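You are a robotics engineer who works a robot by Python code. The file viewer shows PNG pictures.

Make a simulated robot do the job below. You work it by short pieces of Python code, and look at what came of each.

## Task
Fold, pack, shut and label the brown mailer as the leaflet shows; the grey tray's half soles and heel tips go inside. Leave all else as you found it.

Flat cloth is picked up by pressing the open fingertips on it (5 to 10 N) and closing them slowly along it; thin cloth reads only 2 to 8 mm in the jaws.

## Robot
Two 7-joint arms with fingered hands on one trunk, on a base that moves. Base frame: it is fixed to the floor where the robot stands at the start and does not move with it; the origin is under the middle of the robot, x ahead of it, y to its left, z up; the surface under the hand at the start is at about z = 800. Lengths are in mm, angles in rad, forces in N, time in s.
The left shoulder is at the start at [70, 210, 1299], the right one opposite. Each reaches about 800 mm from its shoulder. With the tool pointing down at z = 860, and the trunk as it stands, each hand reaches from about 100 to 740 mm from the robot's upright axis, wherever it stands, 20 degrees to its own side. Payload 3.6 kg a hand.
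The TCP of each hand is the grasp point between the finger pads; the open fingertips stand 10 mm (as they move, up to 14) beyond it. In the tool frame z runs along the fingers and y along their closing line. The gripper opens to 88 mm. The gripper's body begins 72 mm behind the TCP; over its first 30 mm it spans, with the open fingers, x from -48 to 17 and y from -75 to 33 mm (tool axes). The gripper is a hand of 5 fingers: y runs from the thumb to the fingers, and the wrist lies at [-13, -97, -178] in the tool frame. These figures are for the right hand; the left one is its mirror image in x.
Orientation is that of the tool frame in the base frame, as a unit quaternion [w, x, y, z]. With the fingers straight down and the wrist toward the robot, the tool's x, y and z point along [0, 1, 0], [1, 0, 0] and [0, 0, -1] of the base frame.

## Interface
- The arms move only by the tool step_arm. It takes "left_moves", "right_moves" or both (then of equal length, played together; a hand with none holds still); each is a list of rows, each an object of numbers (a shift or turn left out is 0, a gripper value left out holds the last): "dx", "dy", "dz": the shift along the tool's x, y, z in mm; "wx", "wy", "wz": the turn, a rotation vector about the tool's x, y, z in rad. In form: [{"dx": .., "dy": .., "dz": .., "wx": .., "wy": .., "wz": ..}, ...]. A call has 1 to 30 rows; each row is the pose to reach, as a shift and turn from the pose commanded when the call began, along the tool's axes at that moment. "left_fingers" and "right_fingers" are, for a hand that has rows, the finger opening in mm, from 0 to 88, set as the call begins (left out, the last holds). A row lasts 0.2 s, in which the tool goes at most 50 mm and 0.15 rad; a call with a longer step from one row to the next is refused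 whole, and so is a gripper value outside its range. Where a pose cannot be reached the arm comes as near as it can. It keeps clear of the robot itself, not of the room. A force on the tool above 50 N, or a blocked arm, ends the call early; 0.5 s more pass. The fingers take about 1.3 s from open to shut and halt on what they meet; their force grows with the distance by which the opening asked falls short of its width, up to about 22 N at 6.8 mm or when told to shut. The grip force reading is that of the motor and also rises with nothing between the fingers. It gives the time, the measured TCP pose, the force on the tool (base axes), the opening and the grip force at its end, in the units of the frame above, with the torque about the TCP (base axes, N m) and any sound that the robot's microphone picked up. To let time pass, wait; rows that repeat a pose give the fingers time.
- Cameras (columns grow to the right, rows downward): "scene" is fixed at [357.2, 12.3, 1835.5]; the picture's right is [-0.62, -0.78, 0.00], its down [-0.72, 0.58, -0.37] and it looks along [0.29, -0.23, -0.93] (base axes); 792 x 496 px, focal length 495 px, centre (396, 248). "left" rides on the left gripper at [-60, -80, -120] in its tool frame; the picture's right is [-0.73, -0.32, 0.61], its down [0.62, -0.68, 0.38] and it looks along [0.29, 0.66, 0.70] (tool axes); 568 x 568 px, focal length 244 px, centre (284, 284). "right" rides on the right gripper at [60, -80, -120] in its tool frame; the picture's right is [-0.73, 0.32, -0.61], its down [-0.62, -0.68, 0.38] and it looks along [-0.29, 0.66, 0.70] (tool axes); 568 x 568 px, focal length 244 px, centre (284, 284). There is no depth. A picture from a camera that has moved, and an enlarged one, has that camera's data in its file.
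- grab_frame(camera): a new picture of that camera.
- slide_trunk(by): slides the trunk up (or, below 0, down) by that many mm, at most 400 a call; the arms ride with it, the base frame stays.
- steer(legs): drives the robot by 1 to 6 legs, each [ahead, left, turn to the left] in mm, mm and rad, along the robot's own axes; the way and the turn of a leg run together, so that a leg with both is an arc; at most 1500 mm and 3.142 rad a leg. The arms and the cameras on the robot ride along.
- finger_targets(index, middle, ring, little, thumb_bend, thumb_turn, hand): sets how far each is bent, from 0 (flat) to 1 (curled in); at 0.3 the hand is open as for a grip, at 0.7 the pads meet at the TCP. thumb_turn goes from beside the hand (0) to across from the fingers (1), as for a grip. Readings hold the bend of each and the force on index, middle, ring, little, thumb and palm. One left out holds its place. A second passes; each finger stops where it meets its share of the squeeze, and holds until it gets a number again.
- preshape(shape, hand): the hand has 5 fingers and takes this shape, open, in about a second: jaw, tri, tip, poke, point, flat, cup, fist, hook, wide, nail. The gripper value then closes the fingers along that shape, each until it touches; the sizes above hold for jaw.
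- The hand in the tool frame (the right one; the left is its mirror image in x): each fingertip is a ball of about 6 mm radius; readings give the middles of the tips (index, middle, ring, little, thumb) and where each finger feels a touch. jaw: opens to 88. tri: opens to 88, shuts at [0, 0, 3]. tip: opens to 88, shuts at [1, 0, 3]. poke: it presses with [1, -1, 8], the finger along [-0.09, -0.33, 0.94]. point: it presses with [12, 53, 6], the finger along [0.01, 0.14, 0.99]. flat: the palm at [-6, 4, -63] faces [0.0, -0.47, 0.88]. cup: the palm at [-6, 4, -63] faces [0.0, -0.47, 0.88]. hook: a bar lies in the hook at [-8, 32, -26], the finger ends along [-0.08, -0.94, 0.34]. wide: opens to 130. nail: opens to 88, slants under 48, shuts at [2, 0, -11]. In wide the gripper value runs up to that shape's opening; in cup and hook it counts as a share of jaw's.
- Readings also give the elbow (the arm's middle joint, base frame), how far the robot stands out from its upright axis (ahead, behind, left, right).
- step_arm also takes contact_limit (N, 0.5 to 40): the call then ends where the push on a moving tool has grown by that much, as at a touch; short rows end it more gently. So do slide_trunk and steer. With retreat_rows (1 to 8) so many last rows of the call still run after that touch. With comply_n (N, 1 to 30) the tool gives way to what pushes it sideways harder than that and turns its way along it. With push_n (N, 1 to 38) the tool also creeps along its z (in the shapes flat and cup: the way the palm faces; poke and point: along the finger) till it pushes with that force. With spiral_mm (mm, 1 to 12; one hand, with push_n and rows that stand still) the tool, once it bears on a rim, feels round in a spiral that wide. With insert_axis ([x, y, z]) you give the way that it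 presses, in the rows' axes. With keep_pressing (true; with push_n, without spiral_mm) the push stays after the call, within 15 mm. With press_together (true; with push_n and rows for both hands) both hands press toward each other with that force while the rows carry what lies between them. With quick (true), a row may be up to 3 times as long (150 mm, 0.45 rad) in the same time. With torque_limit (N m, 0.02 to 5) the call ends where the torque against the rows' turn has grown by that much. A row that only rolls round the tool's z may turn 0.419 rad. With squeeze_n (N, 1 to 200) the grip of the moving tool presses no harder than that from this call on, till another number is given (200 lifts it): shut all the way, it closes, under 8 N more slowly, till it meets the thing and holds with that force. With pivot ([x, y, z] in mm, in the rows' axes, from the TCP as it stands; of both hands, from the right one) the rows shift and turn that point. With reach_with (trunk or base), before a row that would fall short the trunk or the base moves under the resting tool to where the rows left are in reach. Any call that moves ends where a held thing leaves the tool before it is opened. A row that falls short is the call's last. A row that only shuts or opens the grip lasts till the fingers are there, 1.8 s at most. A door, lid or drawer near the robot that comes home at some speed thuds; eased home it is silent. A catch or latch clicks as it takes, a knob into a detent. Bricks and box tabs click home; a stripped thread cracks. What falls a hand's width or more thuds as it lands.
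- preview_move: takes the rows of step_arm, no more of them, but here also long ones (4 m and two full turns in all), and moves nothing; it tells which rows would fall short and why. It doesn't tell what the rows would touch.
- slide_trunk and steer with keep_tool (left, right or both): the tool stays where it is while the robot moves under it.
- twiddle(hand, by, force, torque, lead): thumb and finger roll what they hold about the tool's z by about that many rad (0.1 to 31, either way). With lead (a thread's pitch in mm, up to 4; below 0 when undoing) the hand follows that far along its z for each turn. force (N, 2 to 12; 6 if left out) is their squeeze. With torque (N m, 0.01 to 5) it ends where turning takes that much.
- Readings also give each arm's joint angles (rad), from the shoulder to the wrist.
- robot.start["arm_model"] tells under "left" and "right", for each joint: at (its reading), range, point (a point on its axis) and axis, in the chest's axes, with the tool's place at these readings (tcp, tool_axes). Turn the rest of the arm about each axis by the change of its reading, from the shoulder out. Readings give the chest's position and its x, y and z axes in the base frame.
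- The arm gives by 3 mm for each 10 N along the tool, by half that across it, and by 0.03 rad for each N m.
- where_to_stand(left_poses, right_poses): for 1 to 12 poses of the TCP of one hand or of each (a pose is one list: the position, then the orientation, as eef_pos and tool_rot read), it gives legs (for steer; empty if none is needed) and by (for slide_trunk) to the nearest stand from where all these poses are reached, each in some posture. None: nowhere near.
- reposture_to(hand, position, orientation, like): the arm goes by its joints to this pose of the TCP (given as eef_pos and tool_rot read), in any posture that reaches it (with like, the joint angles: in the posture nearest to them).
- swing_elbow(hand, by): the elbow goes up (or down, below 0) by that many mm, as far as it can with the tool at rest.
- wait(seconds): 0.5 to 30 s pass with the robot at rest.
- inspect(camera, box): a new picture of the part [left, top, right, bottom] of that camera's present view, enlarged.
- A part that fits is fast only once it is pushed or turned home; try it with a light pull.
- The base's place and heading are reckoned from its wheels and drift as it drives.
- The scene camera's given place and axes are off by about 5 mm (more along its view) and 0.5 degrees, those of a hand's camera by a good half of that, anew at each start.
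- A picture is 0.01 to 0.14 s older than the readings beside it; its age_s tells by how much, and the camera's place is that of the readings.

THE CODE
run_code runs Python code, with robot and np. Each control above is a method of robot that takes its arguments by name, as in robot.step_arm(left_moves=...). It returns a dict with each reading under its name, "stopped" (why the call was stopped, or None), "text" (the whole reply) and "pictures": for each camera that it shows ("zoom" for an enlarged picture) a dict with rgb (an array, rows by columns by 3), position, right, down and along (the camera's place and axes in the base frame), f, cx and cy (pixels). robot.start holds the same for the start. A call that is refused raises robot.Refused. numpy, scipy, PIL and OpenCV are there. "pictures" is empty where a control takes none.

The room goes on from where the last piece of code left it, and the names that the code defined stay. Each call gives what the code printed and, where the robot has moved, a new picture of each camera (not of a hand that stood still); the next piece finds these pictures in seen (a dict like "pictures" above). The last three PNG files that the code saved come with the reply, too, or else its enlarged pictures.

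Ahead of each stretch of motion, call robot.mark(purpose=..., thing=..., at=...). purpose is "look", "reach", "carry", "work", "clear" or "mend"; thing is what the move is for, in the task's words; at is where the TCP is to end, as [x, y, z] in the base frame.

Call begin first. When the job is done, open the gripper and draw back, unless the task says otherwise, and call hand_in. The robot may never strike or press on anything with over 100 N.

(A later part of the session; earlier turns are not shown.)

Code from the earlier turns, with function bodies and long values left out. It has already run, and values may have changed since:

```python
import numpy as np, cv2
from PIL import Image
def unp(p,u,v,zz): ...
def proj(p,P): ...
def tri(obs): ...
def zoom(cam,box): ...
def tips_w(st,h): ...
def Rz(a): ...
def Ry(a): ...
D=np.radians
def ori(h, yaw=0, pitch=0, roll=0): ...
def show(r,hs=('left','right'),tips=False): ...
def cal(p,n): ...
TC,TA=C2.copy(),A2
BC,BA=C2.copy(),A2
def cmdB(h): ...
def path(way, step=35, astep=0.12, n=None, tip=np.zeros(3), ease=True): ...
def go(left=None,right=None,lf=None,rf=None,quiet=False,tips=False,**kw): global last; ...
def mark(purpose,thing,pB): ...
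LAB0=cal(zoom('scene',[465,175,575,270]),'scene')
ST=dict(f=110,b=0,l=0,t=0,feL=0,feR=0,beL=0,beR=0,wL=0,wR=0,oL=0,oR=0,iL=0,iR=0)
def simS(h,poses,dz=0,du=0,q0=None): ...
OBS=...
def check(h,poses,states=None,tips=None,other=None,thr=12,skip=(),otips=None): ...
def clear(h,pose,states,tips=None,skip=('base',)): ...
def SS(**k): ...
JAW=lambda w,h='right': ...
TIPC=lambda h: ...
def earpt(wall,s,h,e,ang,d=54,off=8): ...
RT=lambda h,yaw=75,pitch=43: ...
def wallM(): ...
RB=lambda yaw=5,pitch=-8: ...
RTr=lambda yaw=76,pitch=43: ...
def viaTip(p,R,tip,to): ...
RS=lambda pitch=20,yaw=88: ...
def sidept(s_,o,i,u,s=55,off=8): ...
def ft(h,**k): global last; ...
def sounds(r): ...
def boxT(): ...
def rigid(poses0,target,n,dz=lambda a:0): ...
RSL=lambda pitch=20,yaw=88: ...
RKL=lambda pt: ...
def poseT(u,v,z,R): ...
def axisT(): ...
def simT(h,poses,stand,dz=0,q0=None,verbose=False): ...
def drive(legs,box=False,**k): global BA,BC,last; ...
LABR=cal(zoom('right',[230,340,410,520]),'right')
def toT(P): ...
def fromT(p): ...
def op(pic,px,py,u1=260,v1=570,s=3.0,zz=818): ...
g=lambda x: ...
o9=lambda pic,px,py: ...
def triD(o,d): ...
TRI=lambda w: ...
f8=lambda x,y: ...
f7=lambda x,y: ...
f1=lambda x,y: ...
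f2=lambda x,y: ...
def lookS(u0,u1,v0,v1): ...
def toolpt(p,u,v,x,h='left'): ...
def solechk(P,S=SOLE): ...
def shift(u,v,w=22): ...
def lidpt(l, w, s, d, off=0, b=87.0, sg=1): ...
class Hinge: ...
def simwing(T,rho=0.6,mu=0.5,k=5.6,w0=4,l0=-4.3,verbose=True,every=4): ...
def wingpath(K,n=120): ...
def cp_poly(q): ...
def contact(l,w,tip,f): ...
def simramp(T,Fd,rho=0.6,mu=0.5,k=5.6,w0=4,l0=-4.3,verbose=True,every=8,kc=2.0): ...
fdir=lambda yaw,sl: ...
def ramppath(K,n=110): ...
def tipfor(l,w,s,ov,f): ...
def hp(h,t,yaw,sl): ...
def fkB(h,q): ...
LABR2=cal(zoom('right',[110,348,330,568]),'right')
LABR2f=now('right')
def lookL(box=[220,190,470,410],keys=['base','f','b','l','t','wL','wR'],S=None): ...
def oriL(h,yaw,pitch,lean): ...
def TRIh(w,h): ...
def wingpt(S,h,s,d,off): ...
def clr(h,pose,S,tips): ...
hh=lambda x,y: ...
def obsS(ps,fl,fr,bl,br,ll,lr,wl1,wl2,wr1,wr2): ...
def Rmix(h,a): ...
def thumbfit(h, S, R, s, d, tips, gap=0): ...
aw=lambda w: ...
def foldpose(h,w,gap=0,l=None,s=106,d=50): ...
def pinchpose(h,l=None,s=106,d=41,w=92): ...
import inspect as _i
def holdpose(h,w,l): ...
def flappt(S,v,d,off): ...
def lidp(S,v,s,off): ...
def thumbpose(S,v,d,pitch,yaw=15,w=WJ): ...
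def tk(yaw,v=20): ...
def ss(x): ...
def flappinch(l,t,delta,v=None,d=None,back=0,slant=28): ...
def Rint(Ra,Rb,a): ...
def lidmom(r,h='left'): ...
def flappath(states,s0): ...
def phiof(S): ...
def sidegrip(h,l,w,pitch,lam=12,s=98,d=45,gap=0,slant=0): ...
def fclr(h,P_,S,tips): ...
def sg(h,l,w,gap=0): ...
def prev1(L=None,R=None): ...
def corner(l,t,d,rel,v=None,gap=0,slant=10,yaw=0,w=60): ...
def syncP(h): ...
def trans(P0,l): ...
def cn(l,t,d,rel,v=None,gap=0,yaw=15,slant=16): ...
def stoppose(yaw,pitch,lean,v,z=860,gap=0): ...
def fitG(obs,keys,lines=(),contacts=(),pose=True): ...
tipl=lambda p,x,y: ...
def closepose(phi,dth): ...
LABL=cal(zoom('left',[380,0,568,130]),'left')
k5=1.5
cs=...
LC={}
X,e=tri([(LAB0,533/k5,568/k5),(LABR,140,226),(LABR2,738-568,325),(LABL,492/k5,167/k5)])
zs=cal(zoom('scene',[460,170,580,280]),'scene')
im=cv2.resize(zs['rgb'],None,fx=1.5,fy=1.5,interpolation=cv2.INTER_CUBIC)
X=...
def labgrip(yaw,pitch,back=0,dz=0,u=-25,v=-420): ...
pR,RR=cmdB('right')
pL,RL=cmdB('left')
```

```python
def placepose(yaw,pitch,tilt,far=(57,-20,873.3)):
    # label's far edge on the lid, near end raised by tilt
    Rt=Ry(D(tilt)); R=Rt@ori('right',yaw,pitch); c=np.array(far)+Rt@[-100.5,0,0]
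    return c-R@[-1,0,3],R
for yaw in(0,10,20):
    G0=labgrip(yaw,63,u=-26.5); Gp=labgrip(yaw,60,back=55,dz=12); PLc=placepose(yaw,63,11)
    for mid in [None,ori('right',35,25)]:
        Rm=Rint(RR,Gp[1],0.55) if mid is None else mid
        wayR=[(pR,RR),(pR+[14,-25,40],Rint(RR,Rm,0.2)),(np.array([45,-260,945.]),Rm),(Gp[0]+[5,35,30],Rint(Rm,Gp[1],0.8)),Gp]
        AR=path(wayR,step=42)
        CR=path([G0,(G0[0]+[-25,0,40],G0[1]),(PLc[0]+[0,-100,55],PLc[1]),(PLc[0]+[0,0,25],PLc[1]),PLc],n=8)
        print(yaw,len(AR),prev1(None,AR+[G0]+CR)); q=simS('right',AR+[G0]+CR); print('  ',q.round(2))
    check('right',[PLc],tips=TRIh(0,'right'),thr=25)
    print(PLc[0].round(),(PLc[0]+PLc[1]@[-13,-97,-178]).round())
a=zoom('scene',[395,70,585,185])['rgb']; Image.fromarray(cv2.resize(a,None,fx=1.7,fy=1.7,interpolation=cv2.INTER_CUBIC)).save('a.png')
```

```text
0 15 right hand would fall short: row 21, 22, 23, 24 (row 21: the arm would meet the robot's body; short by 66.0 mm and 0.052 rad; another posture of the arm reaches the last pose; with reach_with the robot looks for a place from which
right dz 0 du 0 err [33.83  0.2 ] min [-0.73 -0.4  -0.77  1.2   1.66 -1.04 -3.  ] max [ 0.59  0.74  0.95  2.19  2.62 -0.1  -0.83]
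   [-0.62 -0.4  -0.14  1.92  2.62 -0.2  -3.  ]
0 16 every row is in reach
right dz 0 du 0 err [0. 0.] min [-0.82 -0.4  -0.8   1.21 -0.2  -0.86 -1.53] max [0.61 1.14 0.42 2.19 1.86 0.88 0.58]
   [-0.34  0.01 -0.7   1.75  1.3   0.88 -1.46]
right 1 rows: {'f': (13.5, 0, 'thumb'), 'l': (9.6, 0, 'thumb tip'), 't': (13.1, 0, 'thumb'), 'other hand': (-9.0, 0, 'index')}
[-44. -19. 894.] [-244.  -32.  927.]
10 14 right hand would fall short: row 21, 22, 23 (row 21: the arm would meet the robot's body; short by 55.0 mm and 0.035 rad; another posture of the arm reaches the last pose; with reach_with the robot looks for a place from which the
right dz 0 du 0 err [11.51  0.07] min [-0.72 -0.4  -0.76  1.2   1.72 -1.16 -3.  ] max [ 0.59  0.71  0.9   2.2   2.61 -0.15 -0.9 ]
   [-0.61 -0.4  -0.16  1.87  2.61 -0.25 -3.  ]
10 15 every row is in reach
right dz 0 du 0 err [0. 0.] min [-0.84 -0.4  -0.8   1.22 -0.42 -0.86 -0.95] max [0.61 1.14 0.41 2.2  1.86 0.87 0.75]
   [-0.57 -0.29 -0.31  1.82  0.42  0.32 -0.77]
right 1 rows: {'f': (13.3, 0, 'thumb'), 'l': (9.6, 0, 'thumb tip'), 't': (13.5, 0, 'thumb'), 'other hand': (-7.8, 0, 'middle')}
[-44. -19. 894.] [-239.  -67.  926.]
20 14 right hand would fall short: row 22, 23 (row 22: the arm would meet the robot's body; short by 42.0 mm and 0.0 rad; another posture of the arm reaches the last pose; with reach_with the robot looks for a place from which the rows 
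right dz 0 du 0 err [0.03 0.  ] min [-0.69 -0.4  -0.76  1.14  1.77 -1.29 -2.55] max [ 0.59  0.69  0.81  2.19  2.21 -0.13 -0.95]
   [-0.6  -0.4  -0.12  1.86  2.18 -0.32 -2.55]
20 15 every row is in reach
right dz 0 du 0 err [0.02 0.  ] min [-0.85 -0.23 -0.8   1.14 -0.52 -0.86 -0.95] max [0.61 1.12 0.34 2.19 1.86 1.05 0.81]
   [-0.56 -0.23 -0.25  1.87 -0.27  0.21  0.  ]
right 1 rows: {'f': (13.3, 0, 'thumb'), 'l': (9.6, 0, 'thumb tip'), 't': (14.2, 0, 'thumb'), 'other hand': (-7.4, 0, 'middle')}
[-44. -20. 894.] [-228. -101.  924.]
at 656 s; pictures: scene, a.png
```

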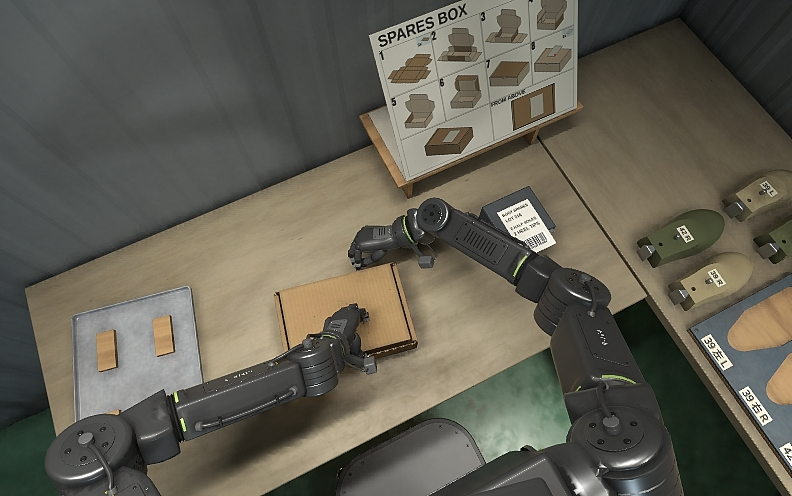

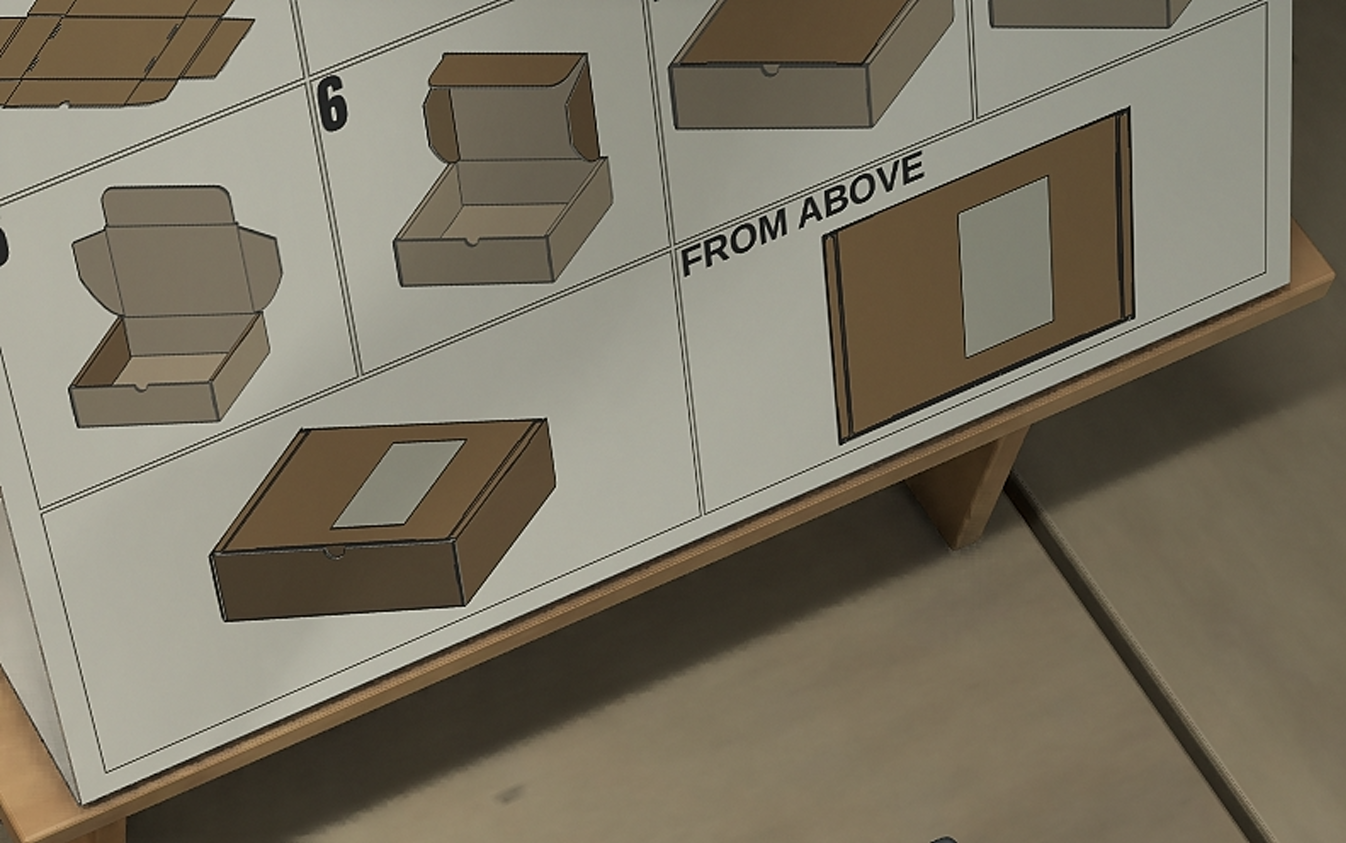

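```python
Hm=cv2.getPerspectiveTransform(np.float32([[822,236],[1131,106],[1135,319],[840,445]]),np.float32([[84.5,127.2],[84.5,-127.2],[-84.5,-127.2],[-84.5,127.2]]))
Q=cv2.perspectiveTransform(np.float32([[[958,213],[1049,175],[1054,320],[965,358]]]),Hm)[0]; print(Q.round(1),Q.mean(0))
YW=12
G0=labgrip(YW,63,u=-26.5); Gp=labgrip(YW,60,back=55,dz=14); Rm=ori('right',35,25)
wayR=[(pR,RR),(pR+[14,-25,40],Rint(RR,Rm,0.2)),(np.array([45,-260,950.]),Rm),(Gp[0]+[5,35,34],Rint(Rm,Gp[1],0.8)),Gp]
AR=path(wayR,step=42)
WAIT=(np.array([45,165,935.]),ori('left',55,15))
AL=path([(pL,RL),(pL+[0,8,35],Rint(RL,WAIT[1],0.12)),WAIT],n=len(AR))
check('right',AR,tips=JAW(0,'right'),other=AL,thr=25); check('right',[Gp],tips=TRIh(88,'right'),thr=45)
check('left',AL[1:],other=AR[1:],thr=25)
t_=prev1(AL,AR); print(t_)
if t_.startswith('every'):
    mark('reach','label',Gp[0])
    r=go(AL,AR)
    r=robot.preshape(shape='tri',hand='right'); last=r; show(r,hs=('right',),tips=True)
    z=cal(zoom('scene',[210,190,430,410]),'scene')
    Image.fromarray(cv2.resize(z['rgb'],None,fx=1.8,fy=1.8,interpolation=cv2.INTER_CUBIC)).save('s.png')
```

```text
[[ 58.7  17.4]
 [ 58.4 -58.2]
 [-57.1 -58. ]
 [-57.1  18.3]] [  0.732 -20.114]
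right 15 rows: {'b': (10.1, 0, 'thumb tip'), 'l': (10.1, 0, 'thumb tip')}
right 1 rows: {'table': (40.5, 0, 'thumb tip')}
left 14 rows: {}
every row is in reach
t=659.6 stopped=None
 left: pB=[ 44.5 166.9 935.3] fB=[ 0.9 -0.3  1.1] w=61.9 ff=[0.0, 0.0, 0.0, 0.0, 0.0, 0.0] q=[ 1.73  0.68 -2.5   1.59  0.54  0.32  0.94]
 right: pB=[ -11.5 -442.   891.6] fB=[-0.1  0.8  0.1] w=0.0 ff=[0.1, 0.0, 0.1, 0.0, 0.1, 0.0] q=[-0.66  0.72  0.2   1.41  0.21  0.9   0.55]
  left joints allow a turn about the tool's z of: [5.061, -3.665]
  right joints allow a turn about the tool's z of: [1.745, -3.665]
t=660.5 stopped=None
 right: pB=[ -11.6 -442.1  891.6] fB=[ 0.2 -0.1  0.4] w=81.4 ff=[0.0, 0.0, 0.0, 0.1, 0.0, 0.1] q=[-0.66  0.72  0.2   1.42  0.21  0.89  0.55]
   tipsB=[(9.4, -424.3, 929.3), (15.9, -439.3, 927.6), (-42.4, -476.9, 905.7), (-43.5, -488.5, 910.1), (-30.8, -450.5, 850.0)]
at 661 s; pictures: scene, right, left, s.png
```

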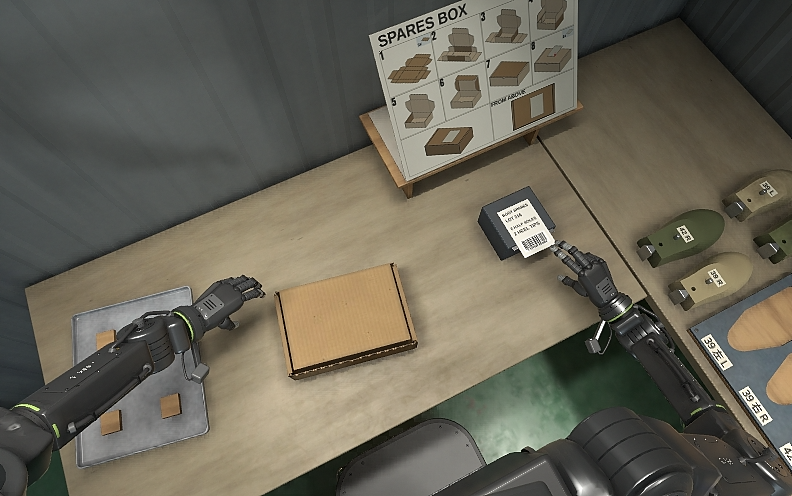

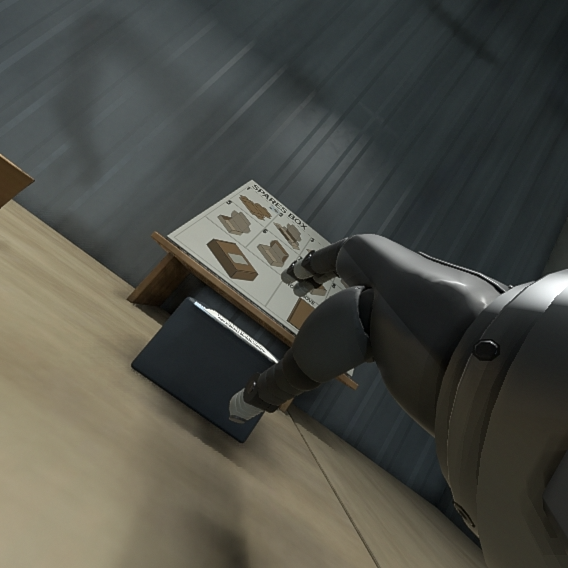

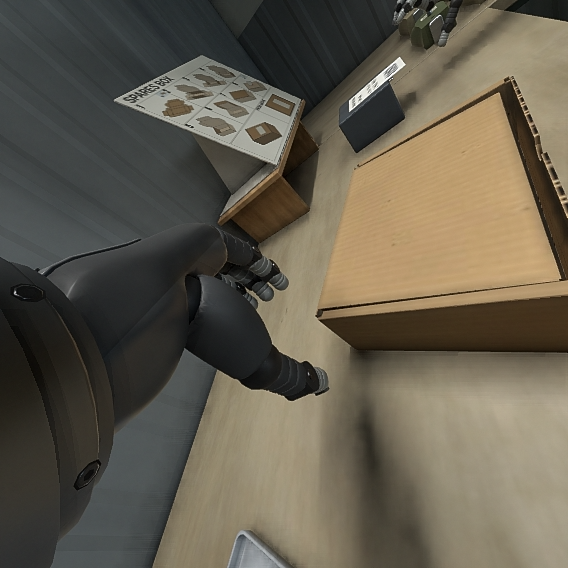

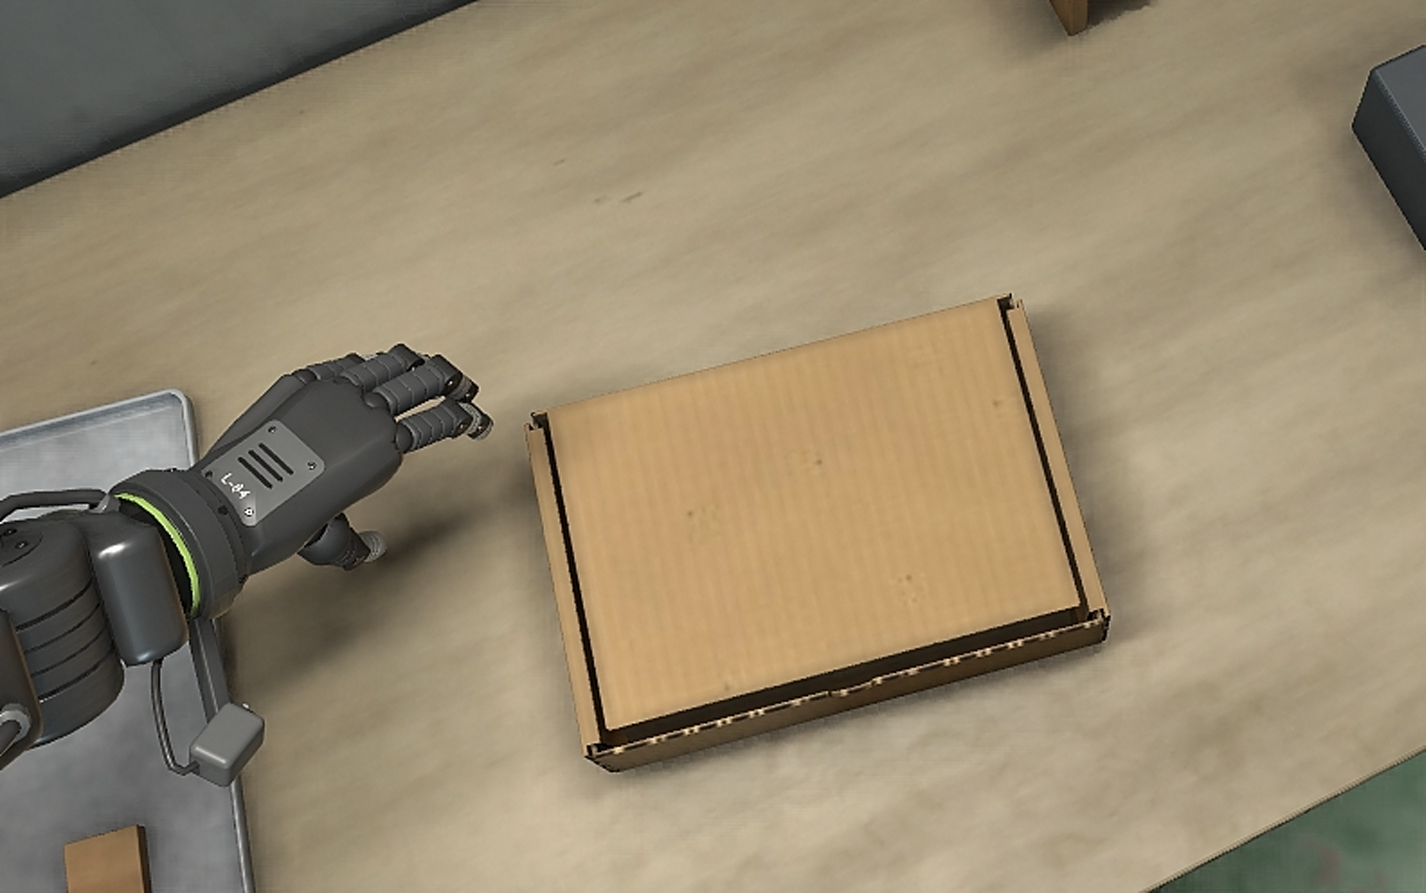

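```python
zr=cal(zoom('right',[180,280,300,400]),'right'); zl=cal(zoom('left',[330,40,430,140]),'left')
LC={'BL':fromT([73.8,-381.7,876.3]),'BR':fromT([73.8,-457.3,876.3]),'FL':fromT([-39.9,-381.5,876.3]),'FR':fromT([-39.8,-457.2,876.3])}
ims=[]
for p in(zr,zl):
    im=g(p['rgb']).copy()
    for X in LC.values():
        uv=proj(p,X); cv2.circle(im,(int(uv[0]),int(uv[1])),4,(255,0,0),1)
    ims.append(im)
Image.fromarray(np.hstack(ims)).save('a.png')
print(r['right_fingertips'])
```

```text
[[8.2, 45.8, 4.0], [-8.2, 44.4, 4.9], [-20.0, -8.7, -43.4], [-30.2, -7.6, -50.4], [-0.3, -46.5, 2.6]]
at 661 s; pictures: a.png
```

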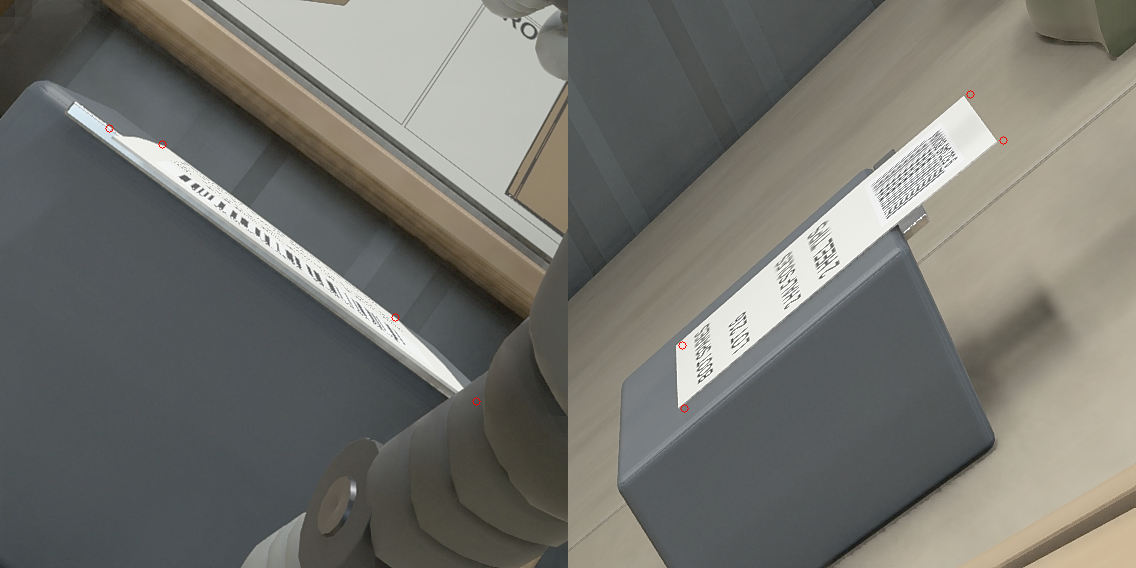

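```python
G0=labgrip(YW,63,u=-27,dz=-0.5,v=-419.4)
pR,RR=cmdB('right')
AP_=path([(pR,RR),(G0[0]+(pR-G0[0])*[0.45,0.45,0.15],G0[1]),G0],n=6)
mark('reach','label',G0[0])
r=go(None,AP_,rf=22,tips=True)
zr=cal(zoom('right',[200,240,340,380]),'right'); Image.fromarray(g(zr['rgb'])).save('a.png')
print([toT(t).round(1) for t in tips_w(r,'right')])
```

```text
t=662.3 stopped=None
 left: pB=[ 44.6 166.7 935.3] fB=[-0.2  0.2 -0.5] w=61.9 ff=[0.0, 0.1, 0.0, 0.0, 0.0, 0.0] q=[ 1.73  0.68 -2.5   1.59  0.54  0.31  0.94]
   tipsB=[(61.2, 134.5, 942.0), (71.7, 142.4, 941.7), (84.9, 150.4, 942.9), (93.7, 159.4, 955.2), (24.8, 195.6, 923.2)]
 right: pB=[  36.5 -420.6  877.7] fB=[-0.   0.1 -0.6] w=20.5 ff=[0.1, 0.0, 0.0, 0.0, 0.1, 0.0] q=[-0.42  0.69  0.08  1.26  0.16  0.92  0.54]
   tipsB=[(44.3, -409.6, 889.2), (48.3, -423.8, 890.3), (4.5, -457.4, 894.0), (2.7, -468.2, 895.1), (31.1, -423.0, 860.3)]
  right joints allow a turn about the tool's z of: [1.571, -3.665]
[array([ -19.6, -409.5,  889.2]), array([ -18.3, -424.2,  890.3]), array([ -67.6, -449.2,  894. ]), array([ -71.3, -459.5,  895.1]), array([ -35.1, -420.2,  860.3])]
at 662 s; pictures: scene, right, a.png
```

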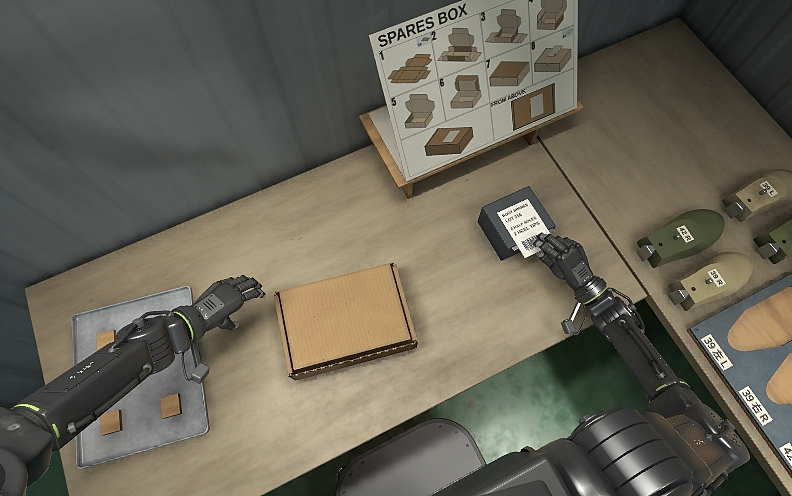

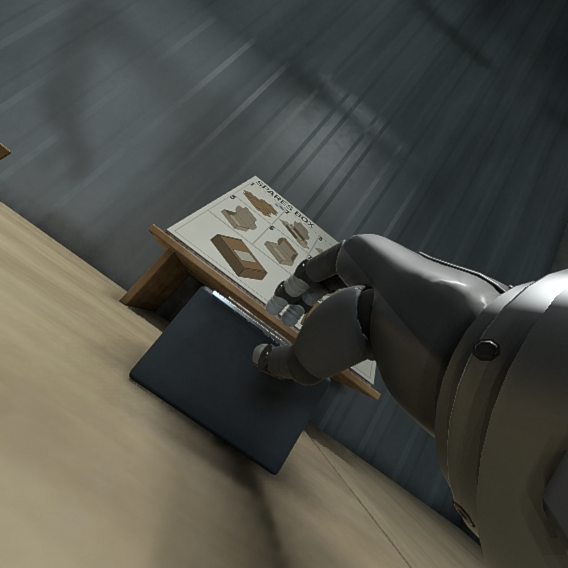

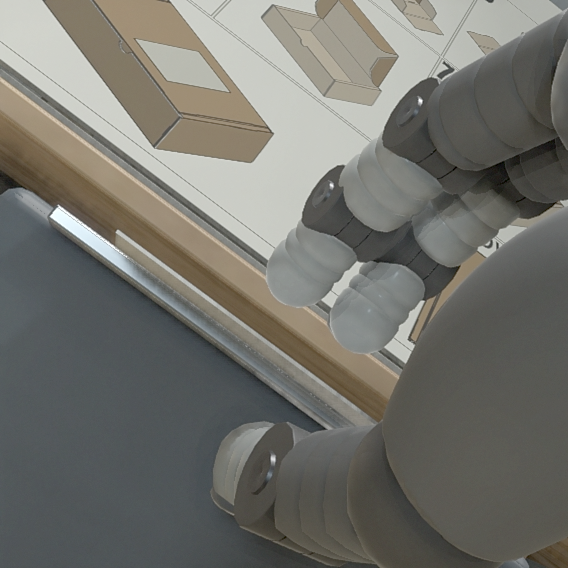

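```python
mark('reach','label',G0[0])
r=go(None,[G0],rf=0,squeeze_n=10,tips=True)
zr=cal(zoom('right',[200,240,340,380]),'right'); zl=cal(zoom('left',[330,20,450,140]),'left')
Image.fromarray(np.hstack([g(zr['rgb']),g(zl['rgb'])])).save('a.png')
print([toT(t).round(1) for t in tips_w(r,'right')],r['right_fingertips'])
```

```text
t=663.7 stopped=None
 left: pB=[ 44.4 166.8 935.3] fB=[-0.  -0.4 -0.4] w=61.9 ff=[0.0, 0.0, 0.0, 0.0, 0.0, 0.0] q=[ 1.73  0.68 -2.5   1.59  0.54  0.31  0.94]
   tipsB=[(61.1, 134.6, 942.0), (71.5, 142.5, 941.7), (84.8, 150.5, 942.9), (93.6, 159.5, 955.2), (24.6, 195.7, 923.2)]
 right: pB=[  37.4 -421.6  877.8] fB=[ 1.3 -0.7  2.8] w=0.3 ff=[8.0, 3.5, 0.1, 0.1, 7.0, 0.0] q=[-0.42  0.69  0.08  1.26  0.17  0.92  0.54]
   tipsB=[(39.4, -412.2, 879.2), (44.5, -426.9, 880.5), (2.6, -459.2, 893.9), (2.0, -470.3, 895.7), (36.9, -421.8, 871.7)]
  left_mean force: [-0.23, 0.07, -0.03]
  right_mean force: [0.19, -0.25, 0.82]
  right_touch: [[8.2, 1.2, 5.2], [-3.3, 1.7, 6.9], None, None, [1.0, -3.9, -4.1]]
  right joints allow a turn about the tool's z of: [1.571, -3.665]
[array([ -25. , -411.1,  879.2]), array([ -22.6, -426.6,  880.5]), array([ -69.7, -450.6,  893.9]), array([ -72.4, -461.4,  895.7]), array([ -29.1, -420.1,  871.7])] [[7.9, 3.7, 4.2], [-7.7, 4.4, 2.7], [-21.1, -6.7, -49.0], [-31.1, -7.3, -54.2], [0.0, -5.7, 2.2]]
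at 664 s; pictures: scene, right, a.png
```

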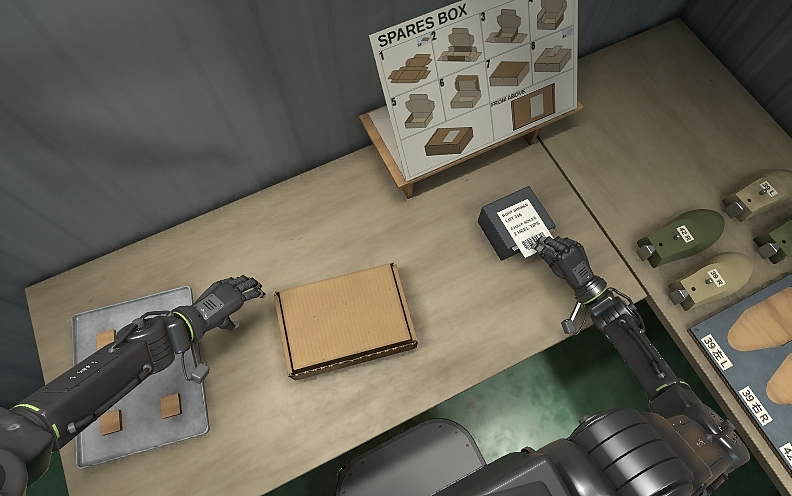

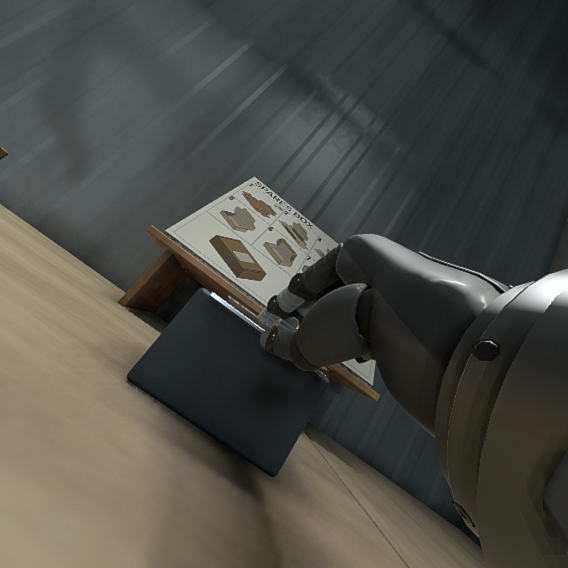

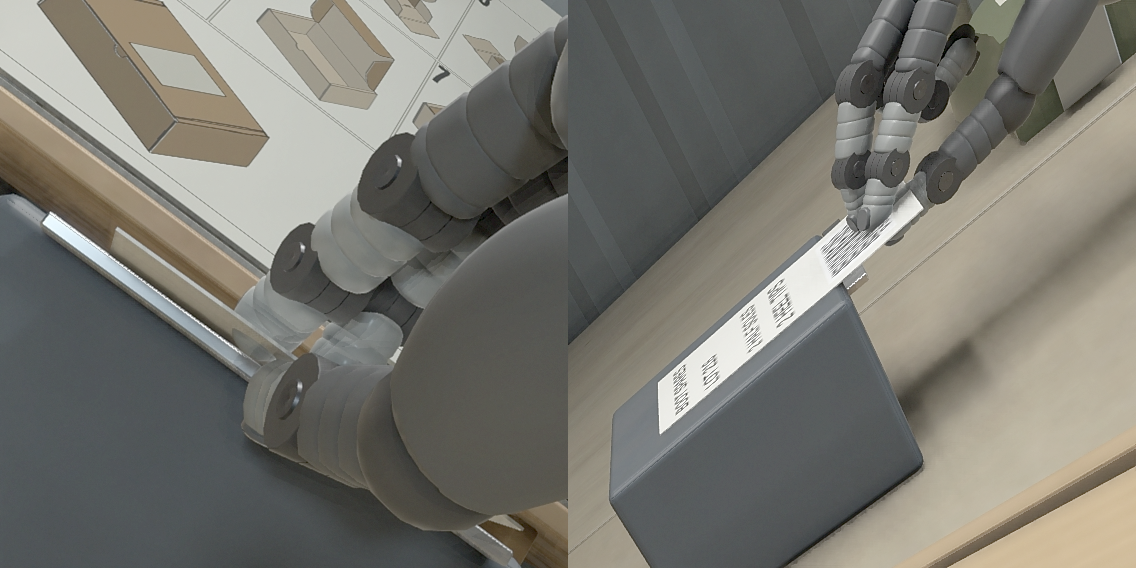

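```python
pR,RR=cmdB('right'); eu=Rz(TA-BA)@[1,0,0]
PE=[(pR+eu*du+[0,0,dz_],RR) for du,dz_ in[(0,4),(0.3,10),(1,17),(2,24),(3,31),(4,38)]]
mark('carry','label',PE[-1][0])
r=go(None,PE,tips=True,contact_limit=6)
zr=cal(zoom('right',[170,230,370,430]),'right'); zl=cal(zoom('left',[320,0,460,140]),'left')
Image.fromarray(np.hstack([g(zr['rgb']),g(zl['rgb'])])).save('a.png')
zs=cal(zoom('scene',[460,170,580,280]),'scene'); Image.fromarray(zs['rgb']).save('b.png')
```

```text
t=665.7 stopped=None
 left: pB=[ 44.9 166.6 935.6] fB=[-0.4 -0.2  0.3] w=61.9 ff=[0.0, 0.1, 0.1, 0.0, 0.0, 0.0] q=[ 1.73  0.68 -2.5   1.59  0.54  0.31  0.95]
   tipsB=[(61.5, 134.5, 942.3), (72.0, 142.4, 942.0), (85.2, 150.3, 943.2), (94.1, 159.4, 955.5), (25.1, 195.6, 923.5)]
 right: pB=[  38.9 -420.3  917.3] fB=[-0.9  0.3 -0.3] w=0.3 ff=[4.6, 3.4, 0.0, 0.0, 8.7, 0.0] q=[-0.52  0.73  0.16  1.44  0.2   0.8   0.55]
   tipsB=[(39.3, -411.5, 917.0), (45.6, -425.3, 919.5), (1.1, -459.4, 937.3), (0.4, -470.7, 940.4), (37.8, -420.6, 912.5)]
  right_touch: [[7.2, 0.0, 2.4], [-7.3, -0.5, 2.3], None, None, [0.0, -1.0, 1.7]]
  right joints allow a turn about the tool's z of: [1.571, -3.665]
at 666 s; pictures: scene, right, a.png, b.png
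```

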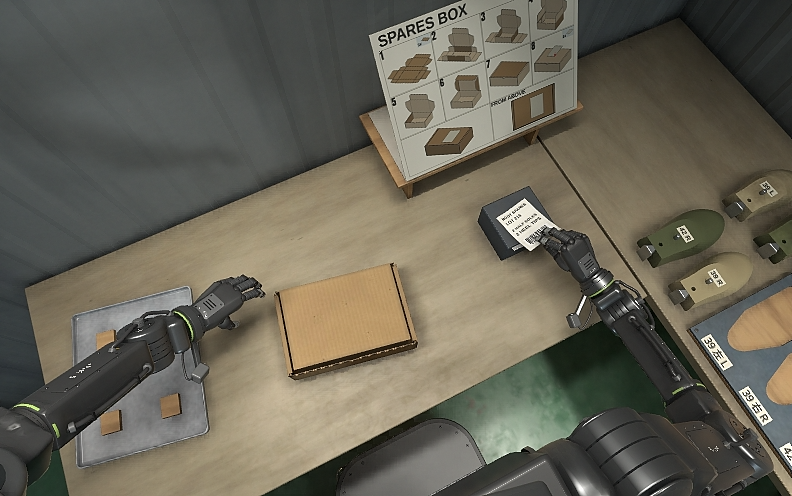

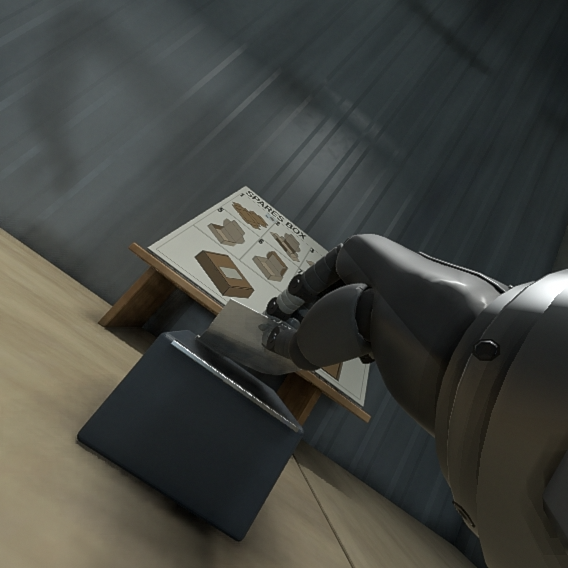

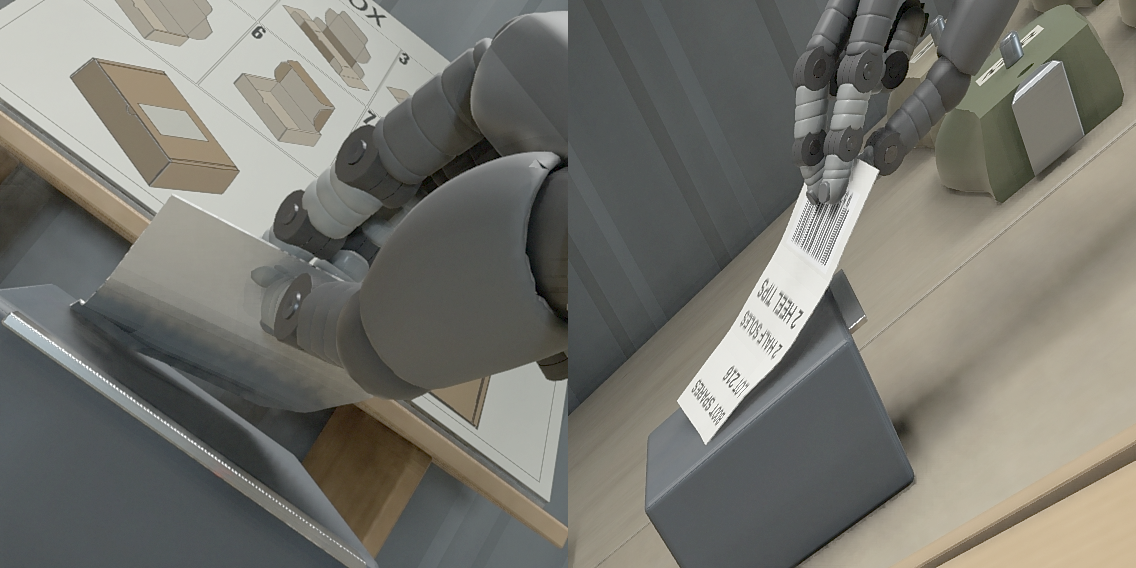

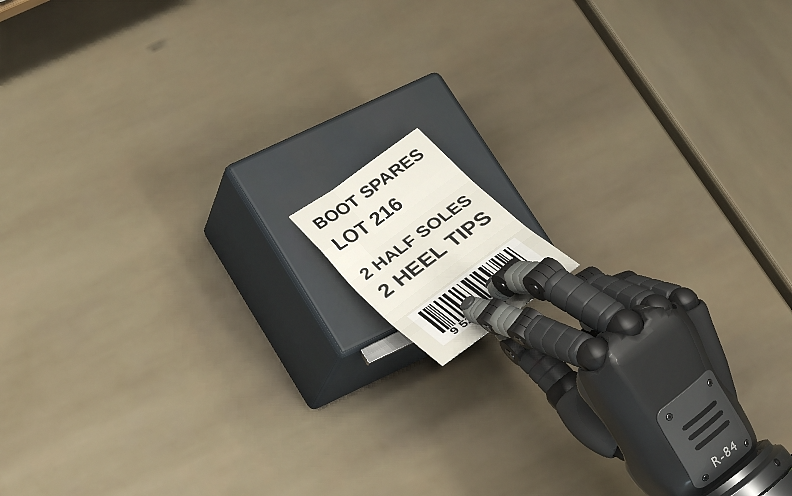

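```python
pR,RR=cmdB('right'); Rp=ori('right',YW,63)
HOV=(np.array([-42,-20,962.]),Rp)
CR=path([(pR,RR),(pR+[-12,15,45],Rint(RR,Rp,0.05)),(np.array([-25,-220,985.]),Rint(RR,Rp,0.5)),HOV],step=38)
t_=prev1(None,CR+[placepose(YW,63,11)]); print(len(CR),t_)
if t_.startswith('every'):
    mark('carry','label',HOV[0])
    r=go(None,CR,tips=True)
    zs=cal(zoom('scene',[280,250,430,390]),'scene'); Image.fromarray(cv2.resize(zs['rgb'],None,fx=1.8,fy=1.8,interpolation=cv2.INTER_CUBIC)).save('s.png')
    zl=cal(zoom('left',[340,20,568,248]),'left'); Image.fromarray(cv2.resize(zl['rgb'],None,fx=1.8,fy=1.8,interpolation=cv2.INTER_CUBIC)).save('l.png')
    zr=cal(zoom('right',[150,240,370,460]),'right'); Image.fromarray(cv2.resize(g(zr['rgb']),None,fx=1.8,fy=1.8,interpolation=cv2.INTER_CUBIC)).save('r.png')
```

```text
15 every row is in reach
t=671.0 stopped=None
 left: pB=[ 44.4 168.4 935.5] fB=[ 0.7 -0.9  0.2] w=61.9 ff=[0.0, 0.0, 0.0, 0.0, 0.0, 0.1] q=[ 1.72  0.68 -2.49  1.59  0.54  0.31  0.94]
   tipsB=[(61.0, 136.2, 942.2), (71.5, 144.1, 941.9), (84.7, 152.1, 943.1), (93.6, 161.1, 955.4), (24.6, 197.3, 923.4)]
 right: pB=[-42.2 -20.6 962.6] fB=[ 0.4  0.2 -0.2] w=0.3 ff=[4.6, 3.3, 0.0, 0.1, 7.7, 0.0] q=[-0.27  0.26 -0.81  1.95  1.31  0.83 -1.41]
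   tipsB=[(-40.2, -12.0, 962.3), (-37.2, -26.3, 965.1), (-87.4, -51.1, 984.2), (-89.5, -62.8, 985.6), (-42.9, -19.4, 957.3)]
  right_touch: [[6.7, -1.7, 2.5], [-8.4, -0.1, 2.1], None, None, [1.1, -0.7, 1.2]]
  right joints allow a turn about the tool's z of: [1.047, -1.745]
at 671 s; pictures: scene, right, s.png, l.png, r.png
```

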